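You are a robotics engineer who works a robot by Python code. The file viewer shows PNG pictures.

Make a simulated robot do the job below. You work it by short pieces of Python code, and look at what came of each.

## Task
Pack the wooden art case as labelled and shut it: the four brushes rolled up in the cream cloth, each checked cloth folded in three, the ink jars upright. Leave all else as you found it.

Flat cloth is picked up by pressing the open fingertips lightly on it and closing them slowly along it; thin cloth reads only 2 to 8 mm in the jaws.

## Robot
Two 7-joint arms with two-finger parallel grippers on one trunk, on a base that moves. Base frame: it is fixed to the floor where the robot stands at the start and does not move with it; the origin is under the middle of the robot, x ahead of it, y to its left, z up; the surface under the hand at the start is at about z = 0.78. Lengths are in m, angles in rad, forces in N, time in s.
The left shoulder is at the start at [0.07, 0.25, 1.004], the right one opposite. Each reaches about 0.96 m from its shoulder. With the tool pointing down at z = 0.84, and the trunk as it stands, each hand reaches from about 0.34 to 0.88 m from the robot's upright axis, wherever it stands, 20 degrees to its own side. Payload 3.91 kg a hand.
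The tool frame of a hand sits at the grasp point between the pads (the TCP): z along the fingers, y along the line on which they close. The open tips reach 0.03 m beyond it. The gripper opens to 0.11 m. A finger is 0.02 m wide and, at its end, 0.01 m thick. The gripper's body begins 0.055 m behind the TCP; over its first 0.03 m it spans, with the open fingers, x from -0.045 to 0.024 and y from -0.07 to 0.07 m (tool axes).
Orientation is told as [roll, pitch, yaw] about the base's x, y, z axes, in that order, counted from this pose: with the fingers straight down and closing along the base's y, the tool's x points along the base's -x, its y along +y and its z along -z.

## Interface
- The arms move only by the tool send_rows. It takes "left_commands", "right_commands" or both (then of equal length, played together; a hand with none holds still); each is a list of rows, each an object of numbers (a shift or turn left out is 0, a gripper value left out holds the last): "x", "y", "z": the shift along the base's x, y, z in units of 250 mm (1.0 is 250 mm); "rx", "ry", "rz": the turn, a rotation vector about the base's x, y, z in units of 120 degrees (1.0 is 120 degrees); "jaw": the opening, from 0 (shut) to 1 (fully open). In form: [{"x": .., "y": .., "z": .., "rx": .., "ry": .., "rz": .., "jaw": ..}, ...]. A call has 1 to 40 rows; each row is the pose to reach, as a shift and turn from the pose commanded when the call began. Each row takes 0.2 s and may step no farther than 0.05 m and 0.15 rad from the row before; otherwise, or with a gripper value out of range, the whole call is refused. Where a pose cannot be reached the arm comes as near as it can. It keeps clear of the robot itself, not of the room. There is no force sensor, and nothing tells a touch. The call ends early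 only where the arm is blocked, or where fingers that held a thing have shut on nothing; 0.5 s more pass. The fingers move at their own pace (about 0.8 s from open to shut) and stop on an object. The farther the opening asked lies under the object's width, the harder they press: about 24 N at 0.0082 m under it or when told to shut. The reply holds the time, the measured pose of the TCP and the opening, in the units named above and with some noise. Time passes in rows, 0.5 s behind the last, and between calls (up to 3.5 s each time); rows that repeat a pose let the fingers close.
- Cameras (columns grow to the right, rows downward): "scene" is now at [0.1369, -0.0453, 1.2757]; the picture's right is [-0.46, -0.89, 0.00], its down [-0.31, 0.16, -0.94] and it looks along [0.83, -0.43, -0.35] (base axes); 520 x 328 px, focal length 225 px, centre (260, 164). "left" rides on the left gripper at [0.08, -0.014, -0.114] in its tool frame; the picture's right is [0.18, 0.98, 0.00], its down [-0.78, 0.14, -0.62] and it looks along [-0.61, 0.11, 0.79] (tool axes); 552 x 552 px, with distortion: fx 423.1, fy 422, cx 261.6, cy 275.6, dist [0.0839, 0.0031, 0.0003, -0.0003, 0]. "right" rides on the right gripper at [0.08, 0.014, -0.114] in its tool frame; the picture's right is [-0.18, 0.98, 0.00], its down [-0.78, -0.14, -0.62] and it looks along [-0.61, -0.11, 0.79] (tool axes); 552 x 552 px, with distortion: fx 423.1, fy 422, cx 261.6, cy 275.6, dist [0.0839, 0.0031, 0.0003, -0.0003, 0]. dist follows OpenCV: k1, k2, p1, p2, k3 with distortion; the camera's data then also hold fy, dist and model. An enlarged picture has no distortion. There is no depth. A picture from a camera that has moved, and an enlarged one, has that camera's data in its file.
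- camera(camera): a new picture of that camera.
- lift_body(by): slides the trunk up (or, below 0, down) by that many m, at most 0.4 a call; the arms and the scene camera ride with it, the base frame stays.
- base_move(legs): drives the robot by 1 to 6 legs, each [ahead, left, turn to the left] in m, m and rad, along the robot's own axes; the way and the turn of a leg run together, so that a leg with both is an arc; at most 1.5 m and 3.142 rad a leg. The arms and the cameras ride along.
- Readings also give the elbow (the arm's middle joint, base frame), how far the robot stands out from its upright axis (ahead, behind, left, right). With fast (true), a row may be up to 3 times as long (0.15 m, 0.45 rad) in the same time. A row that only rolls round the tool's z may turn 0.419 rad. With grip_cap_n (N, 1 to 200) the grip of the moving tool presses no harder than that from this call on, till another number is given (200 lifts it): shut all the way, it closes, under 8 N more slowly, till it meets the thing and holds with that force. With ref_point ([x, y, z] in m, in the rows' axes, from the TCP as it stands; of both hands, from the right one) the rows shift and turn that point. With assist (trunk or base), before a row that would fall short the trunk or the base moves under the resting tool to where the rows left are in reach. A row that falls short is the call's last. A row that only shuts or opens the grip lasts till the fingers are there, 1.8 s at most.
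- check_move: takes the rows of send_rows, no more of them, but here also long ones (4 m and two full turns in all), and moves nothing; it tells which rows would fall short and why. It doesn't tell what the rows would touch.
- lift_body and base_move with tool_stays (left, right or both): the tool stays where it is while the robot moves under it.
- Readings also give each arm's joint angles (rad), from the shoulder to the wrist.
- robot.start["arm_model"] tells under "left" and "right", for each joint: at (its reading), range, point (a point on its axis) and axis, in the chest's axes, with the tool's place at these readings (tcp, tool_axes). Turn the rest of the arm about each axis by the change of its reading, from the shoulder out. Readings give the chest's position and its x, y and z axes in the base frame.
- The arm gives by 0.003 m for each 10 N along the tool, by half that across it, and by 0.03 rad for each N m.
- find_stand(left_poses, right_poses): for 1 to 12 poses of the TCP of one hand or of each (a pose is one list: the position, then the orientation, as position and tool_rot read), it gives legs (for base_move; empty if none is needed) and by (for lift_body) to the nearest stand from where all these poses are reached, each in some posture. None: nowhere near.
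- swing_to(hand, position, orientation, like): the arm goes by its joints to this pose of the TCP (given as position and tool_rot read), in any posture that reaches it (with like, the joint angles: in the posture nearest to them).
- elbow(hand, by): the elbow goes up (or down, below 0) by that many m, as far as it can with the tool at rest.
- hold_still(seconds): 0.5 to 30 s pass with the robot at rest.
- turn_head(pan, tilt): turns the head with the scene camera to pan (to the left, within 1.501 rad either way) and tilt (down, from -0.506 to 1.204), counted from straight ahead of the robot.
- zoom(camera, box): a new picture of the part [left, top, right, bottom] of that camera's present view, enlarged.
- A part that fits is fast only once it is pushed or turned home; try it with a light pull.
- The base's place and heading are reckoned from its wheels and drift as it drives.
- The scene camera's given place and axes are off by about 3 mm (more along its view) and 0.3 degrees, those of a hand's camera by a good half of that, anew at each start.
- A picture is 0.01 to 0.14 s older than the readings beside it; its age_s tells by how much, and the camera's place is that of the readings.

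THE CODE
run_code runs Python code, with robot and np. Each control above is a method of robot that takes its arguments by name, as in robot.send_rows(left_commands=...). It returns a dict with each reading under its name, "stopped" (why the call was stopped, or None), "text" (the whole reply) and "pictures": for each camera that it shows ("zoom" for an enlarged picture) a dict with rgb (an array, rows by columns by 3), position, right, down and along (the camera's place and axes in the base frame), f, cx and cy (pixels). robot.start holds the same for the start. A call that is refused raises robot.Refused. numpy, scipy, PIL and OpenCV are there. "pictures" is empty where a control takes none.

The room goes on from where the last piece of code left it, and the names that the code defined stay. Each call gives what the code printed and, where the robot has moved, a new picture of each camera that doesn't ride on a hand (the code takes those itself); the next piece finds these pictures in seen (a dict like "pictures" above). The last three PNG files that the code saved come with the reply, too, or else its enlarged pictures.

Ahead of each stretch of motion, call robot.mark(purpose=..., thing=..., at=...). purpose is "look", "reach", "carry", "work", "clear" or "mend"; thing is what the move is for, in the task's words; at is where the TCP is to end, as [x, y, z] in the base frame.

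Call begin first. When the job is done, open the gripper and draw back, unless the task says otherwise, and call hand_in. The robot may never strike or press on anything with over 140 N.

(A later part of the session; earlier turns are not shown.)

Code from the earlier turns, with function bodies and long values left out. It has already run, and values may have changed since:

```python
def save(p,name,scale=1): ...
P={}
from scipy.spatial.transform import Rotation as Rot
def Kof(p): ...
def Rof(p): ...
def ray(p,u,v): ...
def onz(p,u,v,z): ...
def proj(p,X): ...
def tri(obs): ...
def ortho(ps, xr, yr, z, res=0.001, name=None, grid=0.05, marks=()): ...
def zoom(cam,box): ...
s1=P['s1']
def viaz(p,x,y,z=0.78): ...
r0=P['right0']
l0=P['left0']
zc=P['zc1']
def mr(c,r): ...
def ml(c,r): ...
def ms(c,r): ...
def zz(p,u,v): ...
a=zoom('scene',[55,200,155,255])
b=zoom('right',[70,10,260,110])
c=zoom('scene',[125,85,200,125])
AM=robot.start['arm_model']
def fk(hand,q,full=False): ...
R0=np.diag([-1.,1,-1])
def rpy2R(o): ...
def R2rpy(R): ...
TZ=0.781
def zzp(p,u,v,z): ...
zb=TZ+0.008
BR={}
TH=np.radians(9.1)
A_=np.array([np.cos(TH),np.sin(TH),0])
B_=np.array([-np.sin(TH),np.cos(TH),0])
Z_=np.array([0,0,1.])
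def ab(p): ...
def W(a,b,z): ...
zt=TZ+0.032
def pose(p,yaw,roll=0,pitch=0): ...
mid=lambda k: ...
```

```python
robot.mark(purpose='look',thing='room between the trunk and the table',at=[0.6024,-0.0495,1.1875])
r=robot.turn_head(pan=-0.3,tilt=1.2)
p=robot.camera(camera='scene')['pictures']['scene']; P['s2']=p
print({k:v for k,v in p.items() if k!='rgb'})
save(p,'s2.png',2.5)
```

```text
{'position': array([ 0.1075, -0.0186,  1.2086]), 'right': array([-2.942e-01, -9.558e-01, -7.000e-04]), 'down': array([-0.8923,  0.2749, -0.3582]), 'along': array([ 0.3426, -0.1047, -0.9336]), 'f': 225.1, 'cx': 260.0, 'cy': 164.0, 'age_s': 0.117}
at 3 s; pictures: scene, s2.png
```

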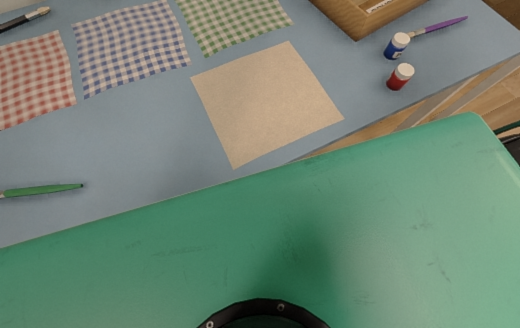

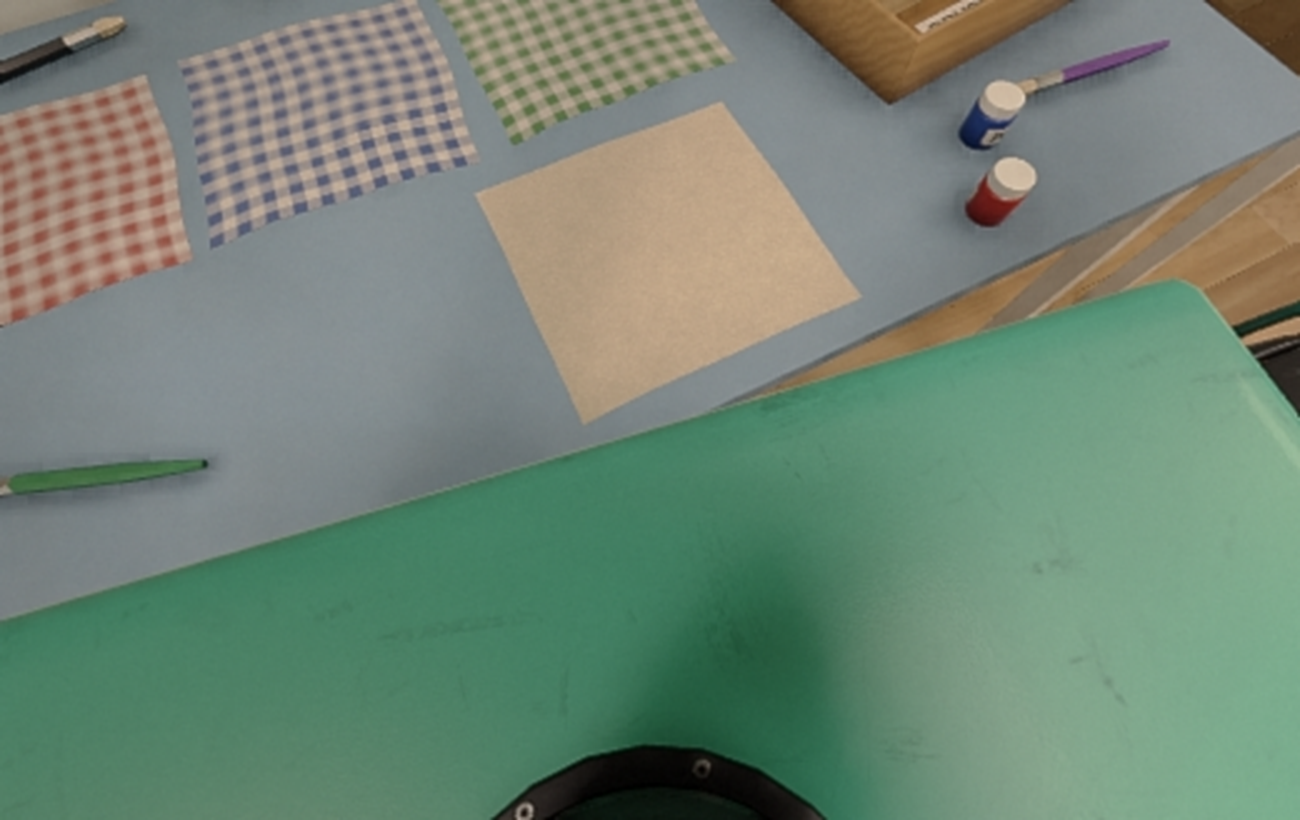

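```python
from scipy.optimize import least_squares
RNG=np.array(AM['left']['range'])
def ik(hand,p,R,q0,wq=0.02,elb=None):
    def f(q):
        pp,RR,pts,_=fk(hand,q,True)
        e=[(pp-p)*10,Rot.from_matrix(RR@R.T).as_rotvec()*3,(q-q0)*wq]
        if elb is not None: e.append([(pts[3][2]-elb)*1.0])
        return np.concatenate(e)
    s=least_squares(f,np.clip(q0,RNG[:,0]+1e-3,RNG[:,1]-1e-3),bounds=(RNG[:,0],RNG[:,1]),max_nfev=60)
    pp,RR,pts,_=fk(hand,s.x,True)
    return s.x,np.linalg.norm(pp-p),np.linalg.norm(Rot.from_matrix(RR@R.T).as_rotvec()),pts[3]
def margin(q): return np.min(np.minimum(q-RNG[:,0],RNG[:,1]-q))
rng=np.random.default_rng(0)
def sols(hand,p,yaw,elb,n=14):
    out=[]
    for i in range(n):
        q0=rng.uniform(RNG[:,0],RNG[:,1])
        q,ep,er,el=ik(hand,np.array(p),rpy2R([0,0,yaw]),q0,0.0005,elb)
        if ep<0.002 and er<0.01 and not any(np.abs(q-o[0]).max()<0.2 for o in out): out.append((q,el))
    for q,el in out: print('   ',np.round(q,2),'elbow',np.round(el,2),'m',round(margin(q),2))
for p in ([0.49,-0.61,-0.19],[0.42,-0.09,-0.19],[0.78,-0.09,-0.19]):
    for elb in (0.0,0.12):
        print(p,elb); sols('right',p,np.pi/2,elb)
```

```text
[0.49, -0.61, -0.19] 0.0
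    [ 1.52  1.48 -1.52  1.63 -1.57  1.57  1.72] elbow [ 0.12 -0.64  0.  ] m 0.44
    [-1.15  1.67  1.11  1.63 -1.53  1.52  1.72] elbow [ 0.12 -0.64  0.02] m 0.0
    [ 1.56 -0.07  1.57  1.63  1.57  1.57  0.01] elbow [ 0.47 -0.24  0.  ] m 0.33
    [ 1.52  1.48 -1.52  1.63  1.57 -1.57 -1.42] elbow [ 0.12 -0.64 -0.  ] m 0.44
[0.49, -0.61, -0.19] 0.12
    [ 2.02  0.05  2.07  1.63 -2.06 -1.08 -3.  ] elbow [ 0.43 -0.29  0.17] m 0.0
    [-0.41  1.92  0.09  1.63  1.89 -1.22 -1.48] elbow [ 0.14 -0.62  0.12] m 0.65
    [ 2.44  1.42 -2.57  1.63 -1.46  1.44  1.71] elbow [ 0.12 -0.64  0.05] m 0.0
    [ 1.89 -0.01  1.92  1.63  1.25  1.22  0.06] elbow [ 0.45 -0.26  0.12] m 0.39
    [-0.41  1.92  0.09  1.63 -1.25  1.22  1.66] elbow [ 0.14 -0.62  0.12] m 0.65
[0.42, -0.09, -0.19] 0.0
    [ 1.56  0.61 -1.57  2.2   1.57 -1.57  0.02] elbow [ 0.41 -0.46 -0.  ] m 0.32
[0.42, -0.09, -0.19] 0.12
    [ 1.93  0.55 -1.96  2.2   1.72 -1.23 -0.01] elbow [ 0.4  -0.44  0.12] m 0.32
[0.78, -0.09, -0.19] 0.0
    [ 1.25 -0.4   0.49  0.73  2.52  1.89  1.57] elbow [ 0.43 -0.1  -0.1 ] m 0.0
    [ 1.56  0.14 -1.57  0.75 -1.58  1.57  2.18] elbow [ 0.47 -0.29 -0.  ] m 0.44
[0.78, -0.09, -0.19] 0.12
    [ 1.88 -0.03 -2.57  0.75  2.57 -1.23 -1.14] elbow [ 0.45 -0.23  0.11] m 0.0
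    [ 1.88 -0.02 -2.57  0.76 -0.57  1.23  2.  ] elbow [ 0.45 -0.23  0.11] m 0.0
at 3 s; pictures: none, as the robot has not moved
```

```python
from scipy.interpolate import PchipInterpolator
cmd={}; last={}
def sync(r,hands=('left','right')):
    for h in hands:
        j=cmd[h][2] if h in cmd else 1.0
        cmd[h]=[np.array(r[h+'_position'],float),rpy2R(r[h+'_tool_rot']),j]
def rep(r,hands=('left','right')):
    last.update(r)
    if r.get('stopped'): print('STOPPED',r['stopped'])
    for h in hands:
        p=np.array(r[h+'_position'])
        print(h,p,'ab',ab(p),'err',np.round((p-cmd[h][0])*1000,1),'rot',np.round(np.degrees(r[h+'_tool_rot']),1),'open',r[h+'_opening'],'q',np.round(r[h+'_joint angles'],2),'el',r[h+'_elbow'])
    print('t',r['clock'],'base',r['robot x, y, heading'],'chest',r['chest position'])
def YR(yaw,tilt=0.,axis=None):
    R=rpy2R([0,0,yaw])
    if tilt: R=Rot.from_rotvec(np.array(axis,float)/np.linalg.norm(axis)*tilt).as_matrix()@R
    return R
JW=lambda w:float(np.clip(w/0.11,0,1))
def curve(h,wps,vmax=0.042,wmax=0.125,start=None):
    p0,Rs,j0=start if start else cmd[h]
    ps=[p0];rv=[np.zeros(3)];js=[j0];Rp=Rs;s=[0]
    for w in wps:
        p=np.array(w[0],float) if w[0] is not None else ps[-1]
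        R=w[1] if len(w)>1 and w[1] is not None else Rp
        j=JW(w[2]) if len(w)>2 and w[2] is not None else js[-1]
        v=w[3] if len(w)>3 else vmax
        c=max(np.linalg.norm(p-ps[-1])/v,np.linalg.norm(Rot.from_matrix(R@Rp.T).as_rotvec())/wmax,abs(j-js[-1])/0.25,0.3)
        s.append(s[-1]+c);ps.append(p);rv.append(Rot.from_matrix(R@Rs.T).as_rotvec());js.append(j);Rp=R
    D=np.column_stack([ps,rv,js]);s=np.array(s)
    f=PchipInterpolator(s,D) if len(s)>2 else (lambda t:D[0]+np.outer(np.atleast_1d(t)/s[-1],D[1]-D[0]))
    return f,s[-1],Rs
def ease(n):
    v=np.ones(n)
    if n>=4: v[0]=0.55;v[-1]=0.45
    if n>=8: v[0]=0.4;v[1]=0.8;v[-1]=0.3;v[-2]=0.7
    return np.cumsum(v)/v.sum()
def sample(c,n):
    f,S,Rs=c;D=f(ease(n)*S)
    return [(d[:3],Rot.from_rotvec(d[3:6]).as_matrix()@Rs,float(np.clip(d[6],0,1))) for d in D]
def okstep(h,seq):
    pp,Rp=cmd[h][0],cmd[h][1]
    for p,R,j in seq:
        if np.linalg.norm(p-pp)>0.049 or np.linalg.norm(Rot.from_matrix(R@Rp.T).as_rotvec())>0.147: return False
        pp,Rp=p,R
    return True
def plan(left=None,right=None,n=None,**kw):
    cs={h:curve(h,w,**kw) for h,w in (('left',left),('right',right)) if w}
    n=n or int(np.ceil(max(c[1] for c in cs.values())+1))
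    while True:
        seqs={h:sample(c,n) for h,c in cs.items()}
        if all(okstep(h,s) for h,s in seqs.items()): return seqs
        n+=1
def torows(h,seq):
    p0,Rs,_=cmd[h];rows=[]
    for p,R,j in seq:
        d=(p-p0)/0.25;r=Rot.from_matrix(R@Rs.T).as_rotvec()/np.radians(120)
        rows.append(dict(x=float(d[0]),y=float(d[1]),z=float(d[2]),rx=float(r[0]),ry=float(r[1]),rz=float(r[2]),jaw=float(j)))
    return rows
def check(seqs):
    n=len(next(iter(seqs.values())));idx=np.unique(np.round(np.linspace(0,n-1,min(n,40))).astype(int))
    r=robot.check_move(**{h+'_commands':torows(h,[s[i] for i in idx]) for h,s in seqs.items()});print(n,'rows:',r['text'][:900]);return r
def play(seqs,quiet=False,**kw):
    n=len(next(iter(seqs.values())))
    for i in range(0,n,40):
        r=robot.send_rows(**{h+'_commands':torows(h,s[i:i+40]) for h,s in seqs.items()},**kw)
        for h,s in seqs.items():
            e=s[i:i+40][-1];cmd[h]=[np.array(e[0]),e[1],e[2]]
        if r.get('stopped'):
            print(r['text'][:700]);rep(r,tuple(seqs));sync(r,tuple(seqs));raise RuntimeError('stopped')
    if not quiet: rep(r,tuple(seqs))
    last.update(r)
    return r
def go(left=None,right=None,n=None,vmax=0.042,wmax=0.125,**kw):
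    return play(plan(left,right,n,vmax=vmax,wmax=wmax),**kw)
def cam(c,name=None,scale=1.5):
    p=robot.camera(camera=c)['pictures'][c]
    if name: P[name]=p; save(p,name+'.png',scale if c!='scene' else 2.2)
    return p
def mark(purpose,thing,at): robot.mark(purpose=purpose,thing=thing,at=[round(float(x),4) for x in at])
sync(r)
g=mid('green')
sq=plan(left=[([0.45,0.2,1.08],YR(np.radians(-55)),0.08),([g[0],g[1],0.92],YR(np.radians(-100)),0.05)])
check(sq);
```

```text
15 rows: every row is in reach
at 3 s; pictures: scene
```

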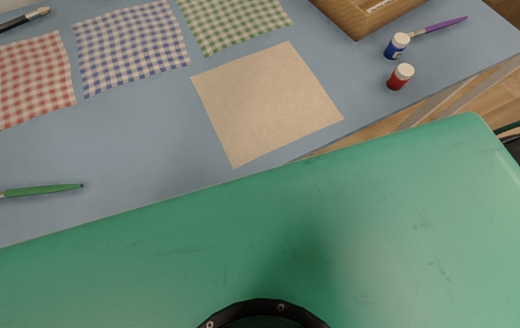

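```python
mark('reach','green brush',[g[0],g[1],0.813])
robot.turn_head(pan=0.0,tilt=0.85)
r=play(sq)
pu=mid('purple')
mark('reach','purple brush',[pu[0],pu[1],0.813])
tp=[float(pu[0]),float(pu[1]),0.97]; to=[0,0,float(np.radians(94.3))]
r=robot.swing_to(hand='right',position=tp,orientation=to,like=[1.75,1.3,-1.8,1.63,1.6,-1.4,-1.4])
cmd['right']=[np.array(tp),rpy2R(to),1.0]
rep(r)
cam('left','l1');cam('right','r1');
```

```text
left [0.3392 0.3757 0.9202] ab [0.3944 0.3173] err [-0.2  1.7  0.2] rot [ -0.1  -0.4 -99.9] open 0.049 q [ 2.25  1.53 -1.88  2.41  1.87 -1.79 -0.83] el [0.102, 0.649, 1.023]
t 8.0 base [0.0012, 0.0001, 0.002] chest [0.0024, -0.0, 1.0049]
left [0.339  0.3755 0.921 ] ab [0.3941 0.3172] err [-0.4  1.5  1. ] rot [  0.   -0.4 -99.9] open 0.049 q [ 2.11  1.53 -1.74  2.41  1.87 -1.79 -0.83] el [0.1011, 0.6489, 1.0232]
right [ 0.4982 -0.614   0.9696] ab [ 0.3948 -0.6851] err [ 1.7  0.7 -0.4] rot [ 0.1 -0.1 94.3] open 0.1099 q [ 2.15  1.41 -1.85  1.54  1.66 -1.87 -1.51] el [0.144, -0.6411, 1.0499]
t 14.2 base [0.0012, 0.0001, 0.002] chest [0.0022, -0.0001, 1.0077]
at 14 s; pictures: scene, l1.png, r1.png
```

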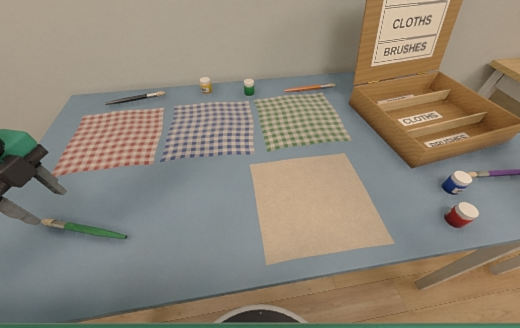

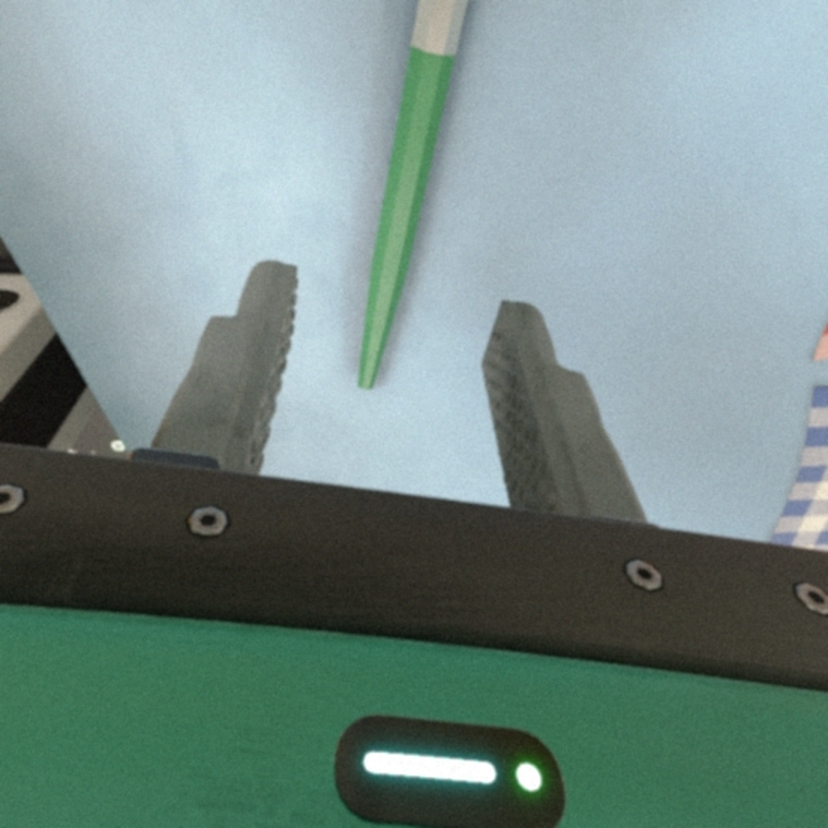

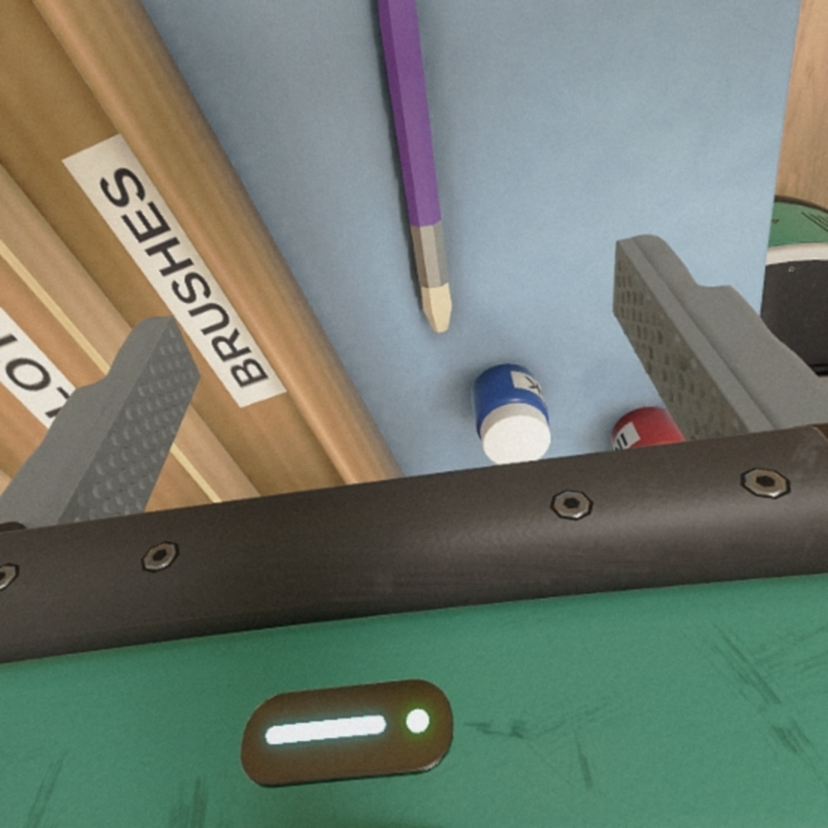

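```python
def hp(p,u,v,s=1.5): return (p,(u+0.5)/s-0.5,(v+0.5)/s-0.5)
l1,r1=P['l1'],P['r1']
print('green end',onz(*hp(l1,366,387),zb),BR['green'][0],'ferrule',onz(*hp(l1,432,54),zb))
print(tri([hp(l1,366,387),zz(P['zgb'],891,458)]), tri([hp(l1,432,54),zz(P['zgb'],325,283)]))
print('purple tip',onz(*hp(r1,440,331),zb),BR['purple'][1],'mid',onz(*hp(r1,404,60),zb))
print(tri([hp(r1,440,331),zz(P['zpb'],980,252)]))
def tips(h,w=None):
    r=last;p=np.array(r[h+'_position']);R=rpy2R(r[h+'_tool_rot']);w=r[h+'_opening'] if w is None else w
    return np.array([p+R@np.array([x,s*w/2,0.03]) for s in (-1,1) for x in (-0.01,0.01)])
print(proj(l1,tips('left'))*1.5, proj(r1,tips('right'))*1.5)
print('blue top',tri([hp(r1,516,440),zz(P['zj2'],870,190)]))
```

```text
green end [0.32596259 0.27990283 0.789     ] [0.32204981 0.27577243 0.789     ] ferrule [0.35104196 0.41685992 0.789     ]
(array([0.32473732, 0.27775953, 0.78530704]), array([0.0011, 0.0011])) (array([0.35031547, 0.41667348, 0.78558043]), array([0.001, 0.001]))
purple tip [ 0.48200902 -0.51811284  0.789     ] [ 0.48893095 -0.51496135  0.789     ] mid [ 0.48948035 -0.6451542   0.789     ]
(array([ 0.48552947, -0.51594841,  0.78733511]), array([0.0037, 0.0037]))
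[[295.27834769 336.86421731]
 [301.98798135 266.25772289]
 [477.61136159 364.72829674]
 [498.51058178 298.73365833]] [[200.85642106 378.81885153]
 [171.74704738 315.4520718 ]
 [610.11110805 315.3882152 ]
 [613.28919256 241.37744619]]
blue top (array([ 0.44840189, -0.4673589 ,  0.82562124]), array([0.002, 0.002]))
at 14 s; pictures: none, as the robot has not moved
```

```python
mark('reach','green and purple brushes',[0.344,0.377,0.814])
r=go(left=[([0.344,0.377,0.86],YR(np.radians(-100.3)),0.045),([0.344,0.377,0.814],None,0.045,0.025)],
     right=[([0.487,-0.618,0.87],YR(np.radians(93.6)),0.045),([0.487,-0.618,0.814],None,0.045,0.025)])
cam('left','l2');cam('right','r2');
```

```text
left [0.3428 0.378  0.8146] ab [0.3983 0.319 ] err [-1.2  1.   0.6] rot [  -0.2   -0.3 -100.4] open 0.046 q [ 1.87  1.57 -1.88  2.45  1.57 -1.56 -0.88] el [0.088, 0.65, 1.0071]
right [ 0.4874 -0.6185  0.8142] ab [ 0.3834 -0.6878] err [ 0.4 -0.5  0.2] rot [ 0.2 -0.2 93.8] open 0.0449 q [ 1.9   1.5  -1.93  1.64  1.6  -1.54 -1.5 ] el [0.117, -0.648, 1.0169]
t 16.4 base [0.0012, 0.0001, 0.002] chest [0.002, -0.0004, 1.0077]
at 16 s; pictures: scene, l2.png, r2.png
```

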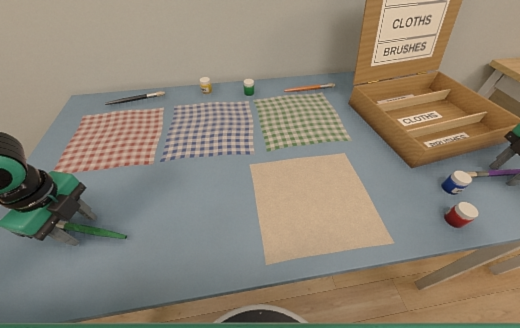

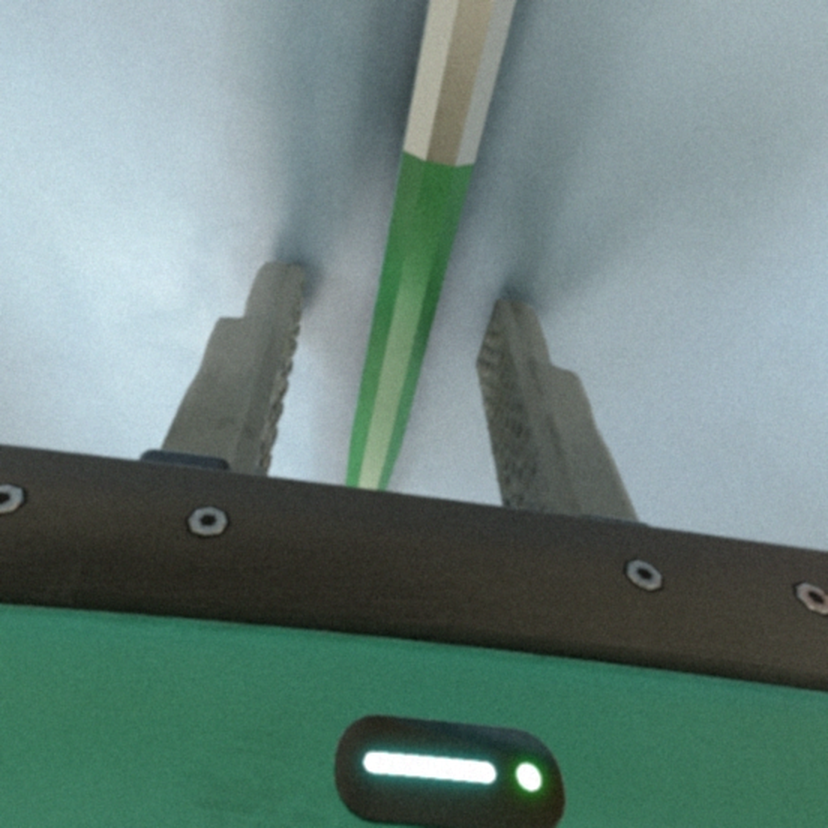

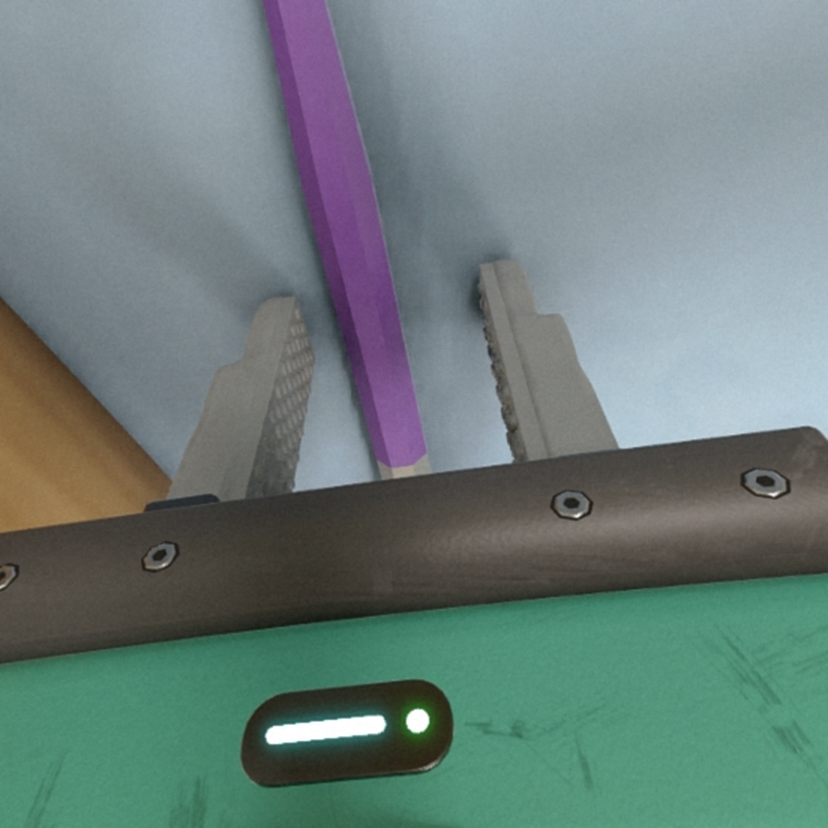

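```python
l2,r2=P['l2'],P['r2']
print(tri([hp(l1,434,54),hp(l2,442,163)]),tri([hp(r1,428,225),hp(r2,402,466)]))
def grip(left=None,right=None,n=4,hold=1,**kw):
    seqs={}
    for h,w in (('left',left),('right',right)):
        if w is None: continue
        p,R,j=cmd[h]; js=list(np.linspace(j,JW(w),n+1)[1:])+[JW(w)]*hold
        seqs[h]=[(p,R,float(x)) for x in js]
    return play(seqs,**kw)
r=grip(0.0,0.0,n=3,hold=1)
cam('left','l3');cam('right','r3');
```

```text
(array([0.35220236, 0.41661444, 0.7872688 ]), array([0.0004, 0.0004])) (array([ 0.48660252, -0.58279569,  0.8030394 ]), array([0.002, 0.002]))
left [0.3433 0.378  0.815 ] ab [0.3988 0.3189] err [-0.7  1.   1. ] rot [  -0.4   -0.3 -100.3] open 0.0138 q [ 1.87  1.57 -1.88  2.44  1.57 -1.57 -0.88] el [0.0899, 0.6501, 1.0082]
right [ 0.4865 -0.6174  0.8139] ab [ 0.3827 -0.6866] err [-0.5  0.6 -0.1] rot [ 0.   0.  93.8] open 0.0138 q [ 1.9   1.5  -1.93  1.65  1.59 -1.54 -1.5 ] el [0.1151, -0.648, 1.016]
t 18.0 base [0.0012, 0.0001, 0.002] chest [0.002, -0.0004, 1.0077]
at 18 s; pictures: scene, l3.png, r3.png
```

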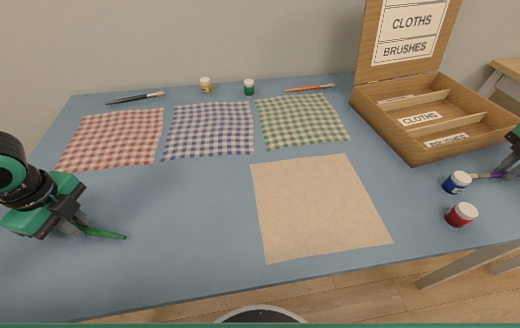

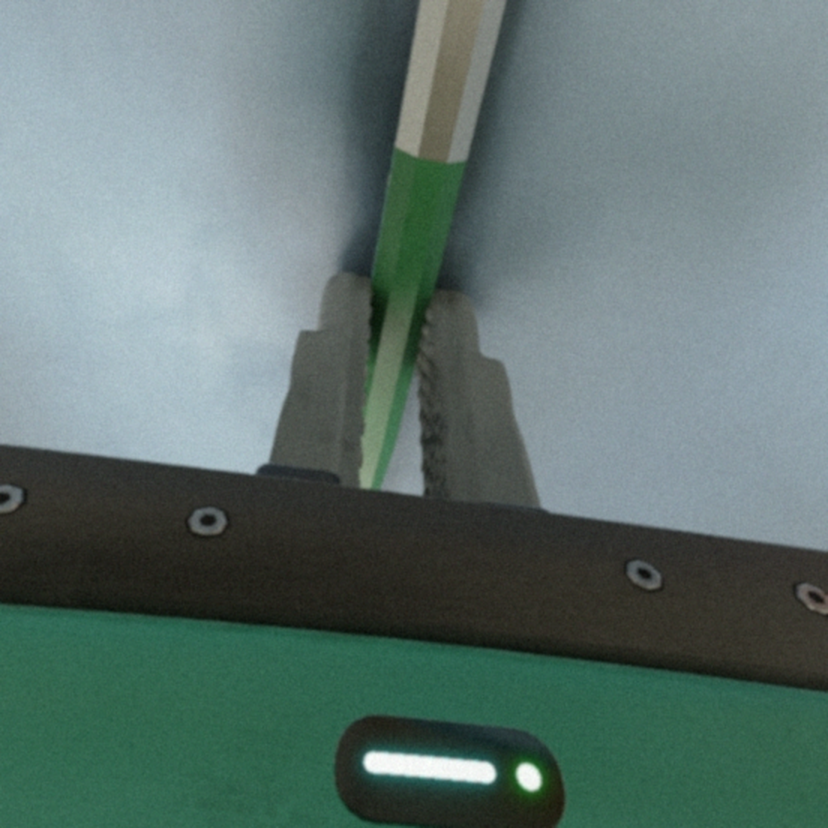

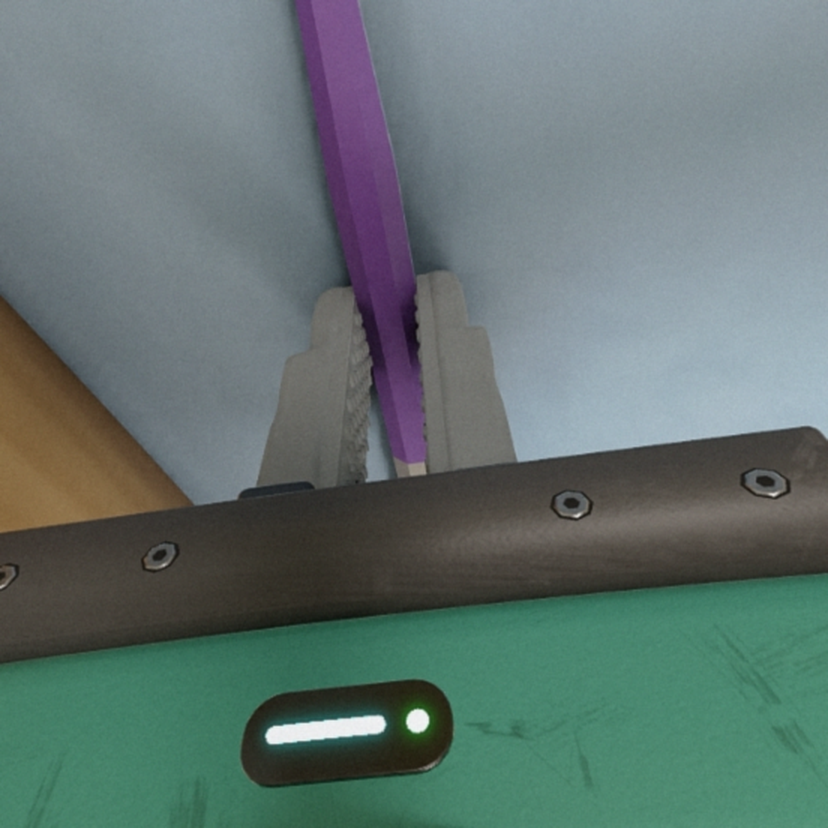

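```python
YL=TH-np.pi/2; YRt=TH+np.pi/2
tgt=W(0.440,-0.189,0.817)
mark('carry','purple brush onto the cream cloth',tgt)
sq=plan(right=[([0.485,-0.61,0.885],None,None,0.03),(W(0.42,-0.45,0.93),YR(YRt)),(W(0.44,-0.205,0.885),YR(YRt)),(W(0.44,-0.189,0.845),None,None,0.03)],
        left=[([0.347,0.372,0.865],None,None,0.03),(W(0.406,0.12,0.92),YR(YL))])
c=check(sq)
if 'every row' in c['text']:
    play(sq); cam('right','r4'); p=cam('scene','s3')
```

```text
19 rows: every row is in reach
clock: 21.1
left_position: [0.3603, 0.3018, 0.9075]
left_tool_rot: [-0.003, -0.006, -1.632]
left_opening: 0.0138
left_joint angles: [2.042, 1.293, -1.749, 2.431, 1.866, -1.648, -0.492]
left_elbow: [0.1859, 0.6289, 1.0629]
right_position: [0.4798, -0.2607, 0.9217]
right_tool_rot: [0.0, 0.002, 1.726]
right_opening: 0.0
right_joint angles: [2.058, 0.991, -1.852, 2.094, 1.859, -1.557, -0.663]
right_elbow: [0.2801, -0.5738, 1.113]
left joints allow a turn about the tool's z of: [2.443, -3.491]
right joints allow a turn about the tool's z of: [3.84, -2.269]
trunk travel left (down, up): [-0.442, 0.498]
robot x, y, heading: [0.0012, 0.0001, 0.002]
stands out: [0.54, 0.29, 0.7, 0.65]
chest position:
STOPPED stopped in row 13 (right hand): the held thing left the tool; the commanded pose is now the measured one
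left [0.3603 0.3018 0.9075] ab [0.4035 0.241 ] err [-21.6 119.1 -12.5] rot [ -0.2  -0.3 -93.5] open 0.0138 q [ 2.04  1.29 -1.75  2.43  1.87 -1.65 -0.49] el [0.1859, 0.6289, 1.0629]
right [ 0.4798 -0.2607  0.9217] ab [ 0.4325 -0.3333] err [  15.4 -143.7   76.7] rot [ 0.   0.1 98.9] open 0.0 q [ 2.06  0.99 -1.85  2.09  1.86 -1.56 -0.66] el [0.2801, -0.5738, 1.113]
t 21.1 base [0.0012, 0.0001, 0.002] chest [0.0025, 0.0001, 1.007]
Traceback (most recent call last):
  File "code17", line 9, in <module>
    play(sq); cam('right','r4'); p=cam('scene','s3')
    ~~~~^^^^
  File "code12", line 70, in play
    print(r['text'][:700]);rep(r,tuple(seqs));sync(r,tuple(seqs));raise RuntimeError('stopped')
                                                                  ^^^^^^^^^^^^^^^^^^^^^^^^^^^^^
RuntimeError: stopped
at 21 s; pictures: scene
```

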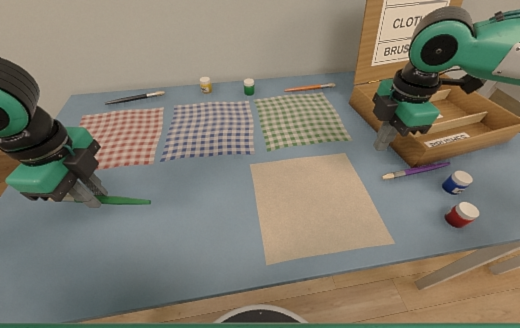

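```python
cam('left','l4');cam('right','r4')
a=zoom('scene',[370,140,490,235]);P['zp2']=a;save(a,'a.png',2)
```

```text
at 21 s; pictures: l4.png, r4.png, a.png
```

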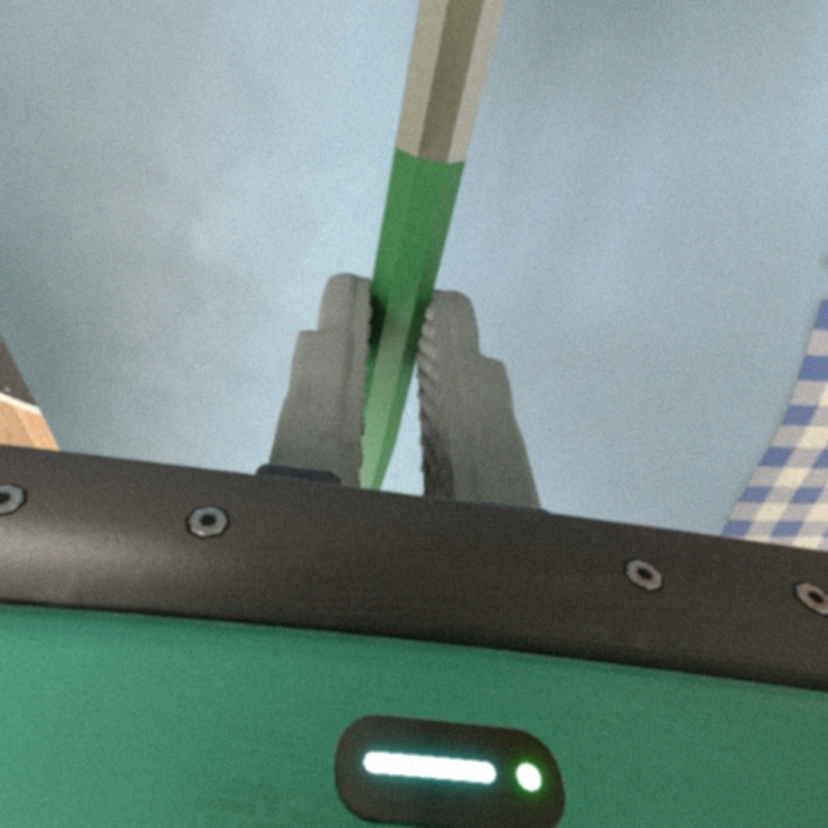

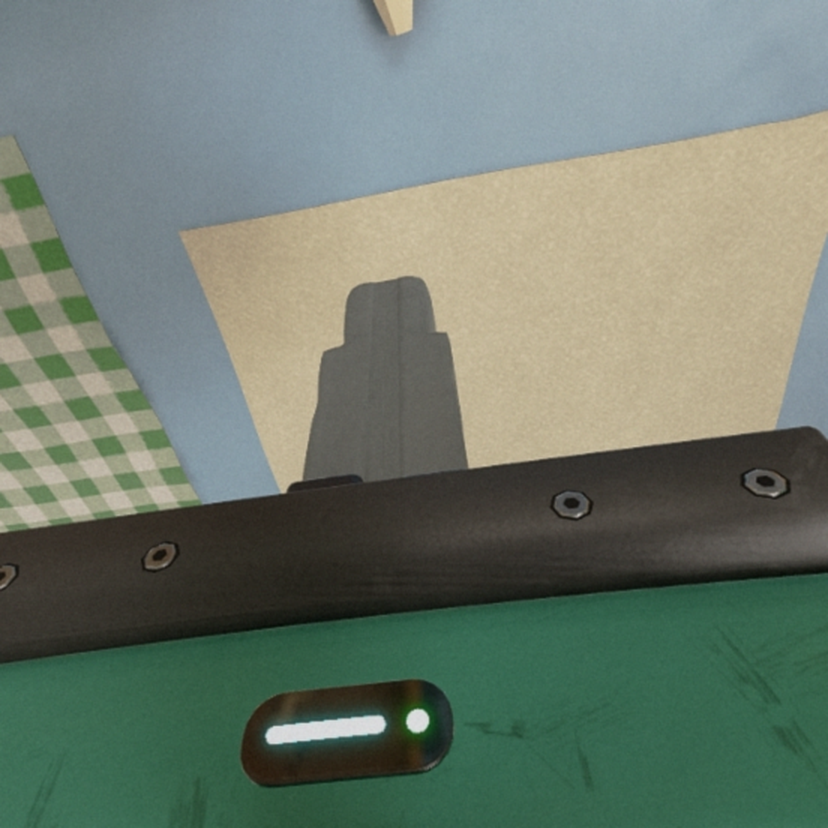

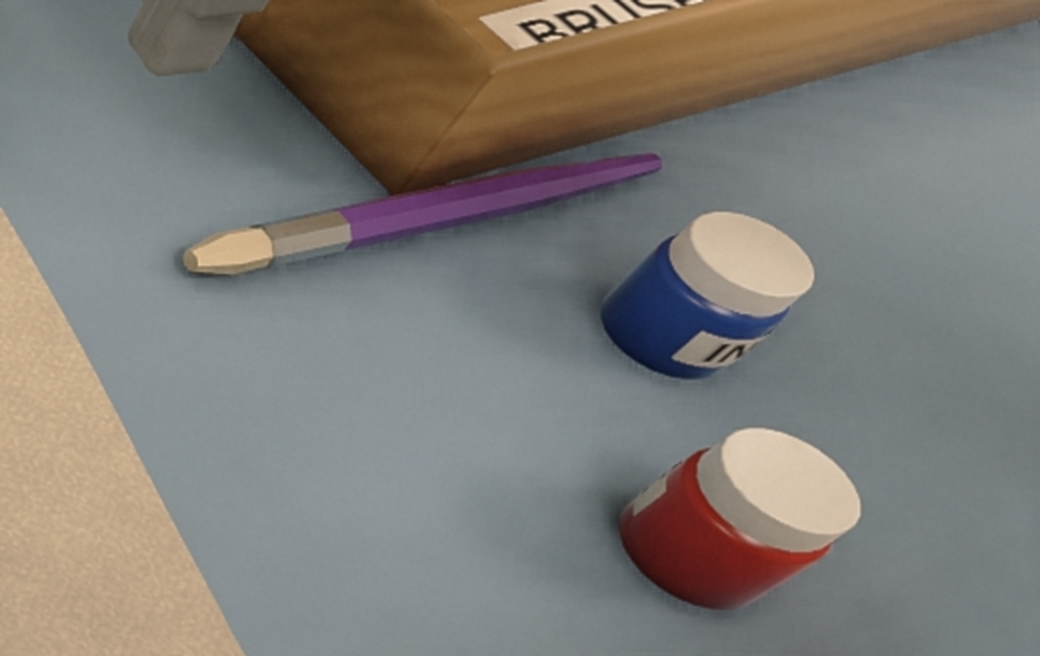

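```python
r4=P['r4'];zp=P['zp2']
e=zzp(zp,658,162,zb);t=zzp(zp,190,260,zb);d=(t-e)/np.linalg.norm(t-e)
print(e,t,np.degrees(np.arctan2(d[1],d[0])),np.linalg.norm(t-e))
print('tip by hand',onz(*hp(r4,401,33),zb),tri([hp(r4,401,33),zz(zp,190,260)]))
print('case corner',zzp(zp,396,193,TZ),zzp(P['zj2'],470,94,TZ))
print('blue jar',zzp(zp,748,255,0.827),zzp(P['zj2'],870,190,0.827),'red',zzp(zp,789,481,0.827),zzp(P['zj2'],913,440,0.827))
print('cream corner hand',onz(*hp(r4,179,231),TZ),tri([hp(r4,179,231),ms(860,599)]),tri([hp(r4,179,231),mr(169,597)]))
print('green corner hand',onz(*hp(r4,14,135),TZ),tri([hp(r4,14,135),ms(904,534)]),tri([hp(r4,14,135),mr(214,532)]))
ortho([zp],(0.35,0.62),(-0.56,-0.26),zb,0.0004,'a.png',0.02);
```

```text
[ 0.52413568 -0.50123209  0.789     ] [ 0.47668579 -0.30532032  0.789     ] 103.61487581667961 0.2015760744940997
tip by hand [ 0.47569948 -0.30827998  0.789     ] (array([ 0.47667814, -0.30713368,  0.78761116]), array([0.0014, 0.0014]))
case corner [ 0.51529235 -0.40116889  0.781     ] [ 0.51420725 -0.40031368  0.781     ]
blue jar [ 0.44954054 -0.46567028  0.827     ] [ 0.44947701 -0.46543272  0.827     ] red [ 0.36469946 -0.4275733   0.827     ] [ 0.36545043 -0.42722411  0.827     ]
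cream corner hand [ 0.56789723 -0.24016147  0.781     ] (array([ 0.56970527, -0.23863017,  0.77946756]), array([0.0014, 0.0014])) (array([ 0.58110431, -0.22386655,  0.74635215]), array([0.0024, 0.0024]))
green corner hand [ 0.61844649 -0.27629196  0.781     ] (array([ 0.62197865, -0.27446027,  0.77836407]), array([0.002, 0.002])) (array([ 0.62564876, -0.27117913,  0.77168652]), array([0.003, 0.003]))
at 21 s; pictures: a.png
```

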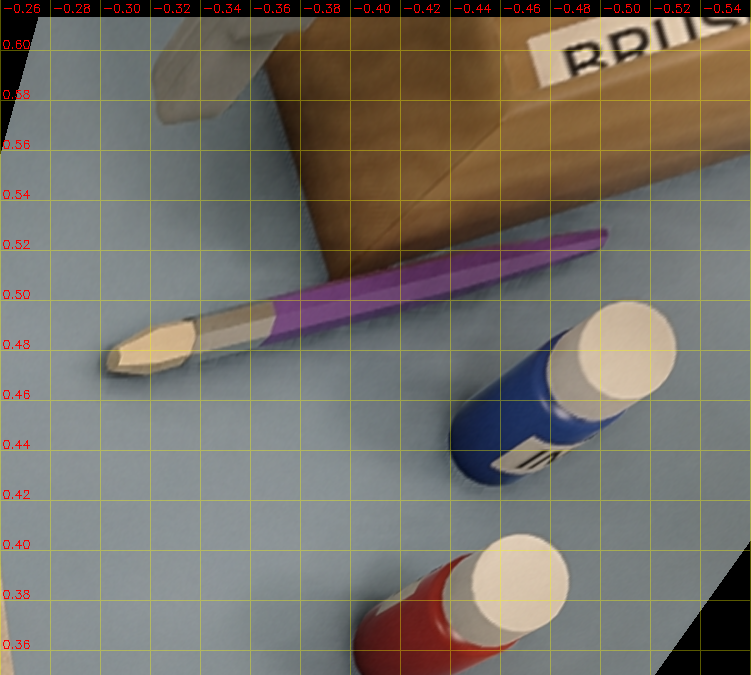

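```python
gp=e+0.123*d+np.array([-0.001,-0.002,0])
yb=np.radians(103.6)
mark('mend','purple brush that slipped',[gp[0],gp[1],0.809])
sq=plan(right=[([gp[0],gp[1]+0.005,0.90],YR(yb),0.04),([gp[0],gp[1],0.87],None,0.04,0.02)],
        left=[(W(0.43,0.0,0.90),YR(YL)),(W(0.44,-0.18,0.865),YR(YL)),(W(0.44,-0.189,0.84),None,None,0.025)])
c=check(sq)
if 'every row' in c['text']:
    play(sq); cam('right','r5'); cam('left','l5')
```

```text
14 rows: every row is in reach
left [ 0.4643 -0.1171  0.8398] ab [ 0.4399 -0.1891] err [-0.1 -0.1 -0.2] rot [ -0.2   0.2 -80.7] open 0.0138 q [ 1.83  0.04 -1.77  1.71  1.81 -1.35  0.21] el [0.4579, 0.247, 1.1069]
right [ 0.495  -0.3847  0.8694] ab [ 0.4279 -0.4581] err [ 0.8 -1.  -0.6] rot [ 1.000e-01 -1.000e-01  1.037e+02] open 0.0409 q [ 1.98  1.24 -1.9   2.02  1.71 -1.57 -1.05] el [0.208, -0.6221, 1.06]
t 24.9 base [0.0012, 0.0001, 0.002] chest [0.0035, -0.002, 1.0067]
at 25 s; pictures: scene, r5.png, l5.png
```

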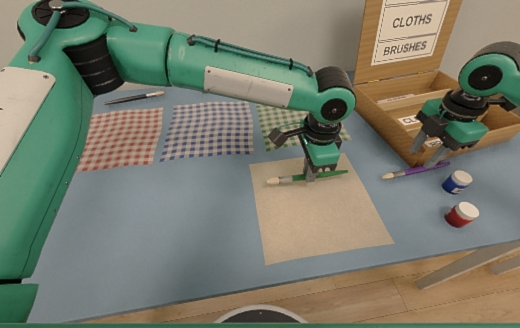

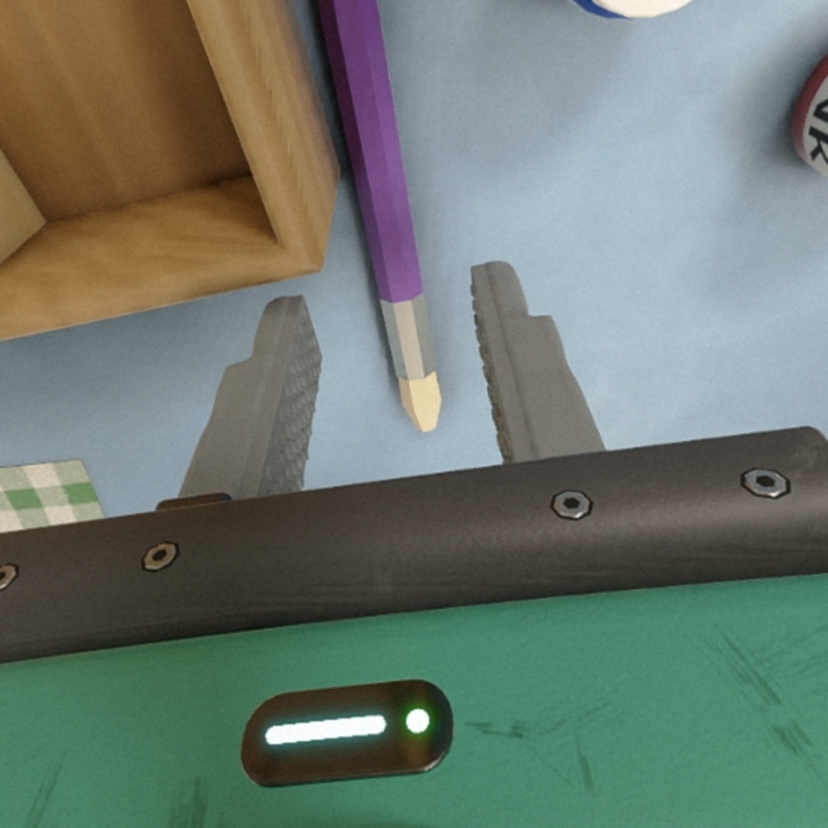

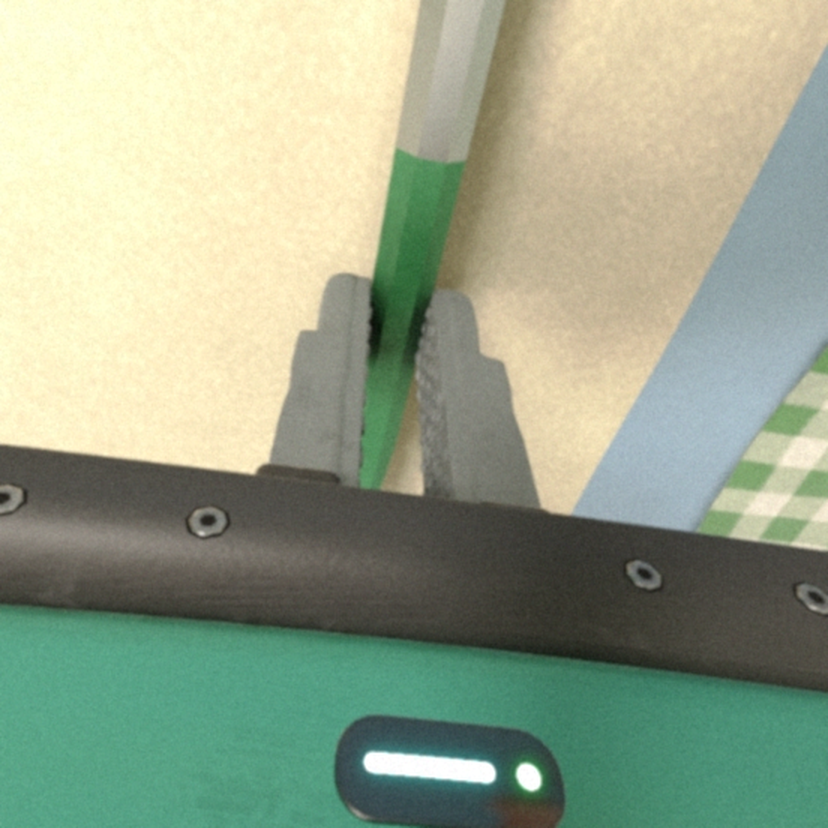

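```python
r5=P['r5']
print('ferrule',onz(*hp(r5,402,301),0.792),'tip',onz(*hp(r5,426,429),0.787),'mid',onz(*hp(r5,352,20),0.789),'corner bot',onz(*hp(r5,340,172),0.779),'corner top',onz(*hp(r5,324,270),0.846))
print(tips('right'))
mark('carry','green brush onto the cream cloth',W(0.44,-0.189,0.816))
r=go(right=[([gp[0]-0.001,gp[1]+0.001,0.815],None,None,0.02),([gp[0]-0.001,gp[1]+0.001,0.807],None,None,0.004)],left=[(W(0.44,-0.189,0.816),None,None,0.01)])
cam('right','r6'); cam('left','l6');
```

```text
ferrule [ 0.49023674 -0.36386806  0.792     ] tip [ 0.4764675  -0.30457007  0.787     ] mid [ 0.50836422 -0.44104012  0.789     ] corner bot [ 0.51197314 -0.400394    0.779     ] corner top [ 0.51156622 -0.39948752  0.846     ]
[[ 0.51242587 -0.37009541  0.83937922]
 [ 0.51716445 -0.38952591  0.83933922]
 [ 0.47269054 -0.37978594  0.83946102]
 [ 0.47742911 -0.39921644  0.83942102]]
left [ 0.4641 -0.1174  0.8161] ab [ 0.4397 -0.1893] err [-0.3 -0.4  0.1] rot [ -0.1   0.2 -80.7] open 0.0138 q [ 1.8   0.04 -1.8   1.71  1.77 -1.33  0.22] el [0.4608, 0.2442, 1.093]
right [ 0.4933 -0.3837  0.8119] ab [ 0.4264 -0.4569] err [ 0.1 -1.   4.9] rot [1.000e-01 0.000e+00 1.037e+02] open 0.0409 q [ 1.9   1.24 -1.97  2.03  1.63 -1.45 -1.04] el [0.212, -0.6222, 1.048]
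t 26.4 base [0.0012, 0.0001, 0.002] chest [0.0028, -0.0014, 1.0074]
at 26 s; pictures: scene, r6.png, l6.png
```

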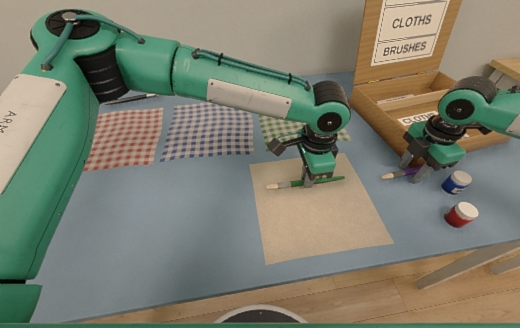

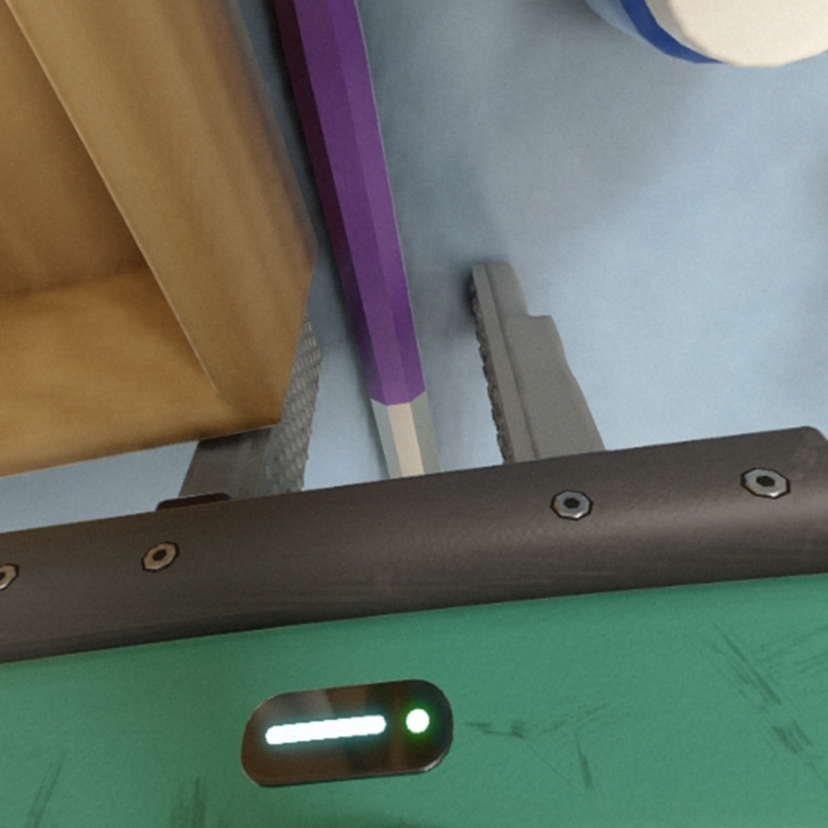

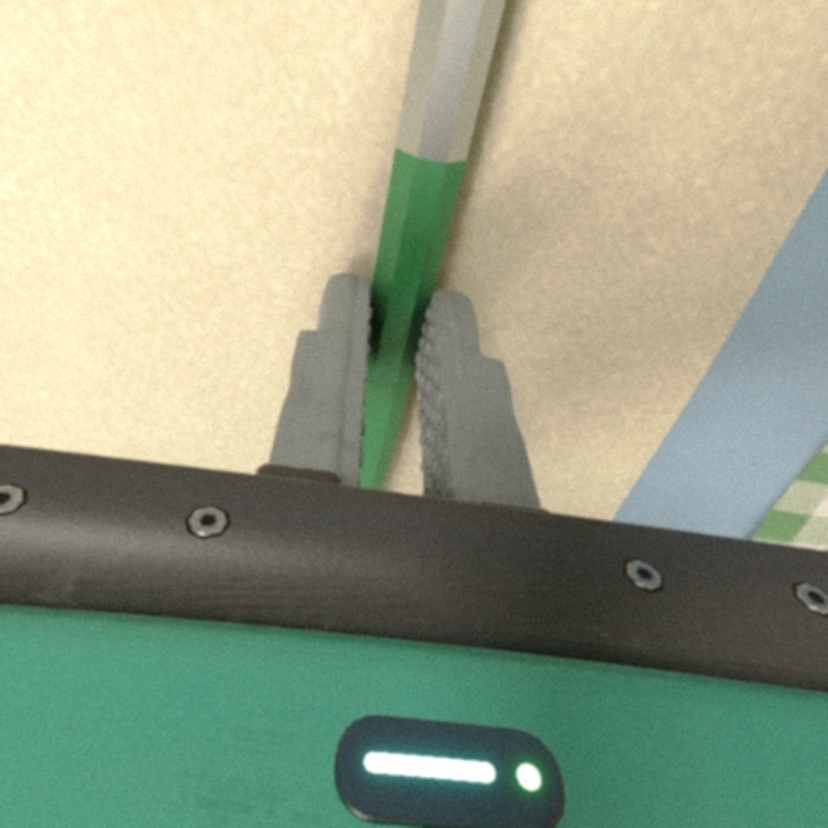

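```python
mark('mend','purple brush that slipped',[cmd['right'][0][0],cmd['right'][0][1],0.8115])
pr=cmd['right'][0].copy();pr[2]=0.8112
pl=cmd['left'][0].copy();pl[2]=0.8145
seq={'right':[(pr,cmd['right'][1],JW(w)) for w in (0.035,0.025,0.015,0.0,0.0)],'left':[(pl,cmd['left'][1],JW(w)) for w in (0,0,0.015,0.022,0.027)]}
r=play(seq)
cam('right','r7'); cam('left','l7');
```

```text
right [ 0.4936 -0.3833  0.8119] ab [ 0.4268 -0.4565] err [ 0.4 -0.6  0.7] rot [ 2.000e-01 -1.000e-01  1.037e+02] open 0.0138 q [ 1.9   1.24 -1.97  2.03  1.63 -1.45 -1.04] el [0.212, -0.6222, 1.048]
left [ 0.4636 -0.117   0.8147] ab [ 0.4393 -0.1888] err [-0.8  0.   0.2] rot [  0.1   0.3 -80.7] open 0.0269 q [ 1.8   0.03 -1.8   1.71  1.77 -1.33  0.22] el [0.4608, 0.2442, 1.093]
t 28.8 base [0.0012, 0.0001, 0.002] chest [0.0033, -0.0017, 1.0072]
at 29 s; pictures: scene, r7.png, l7.png
```

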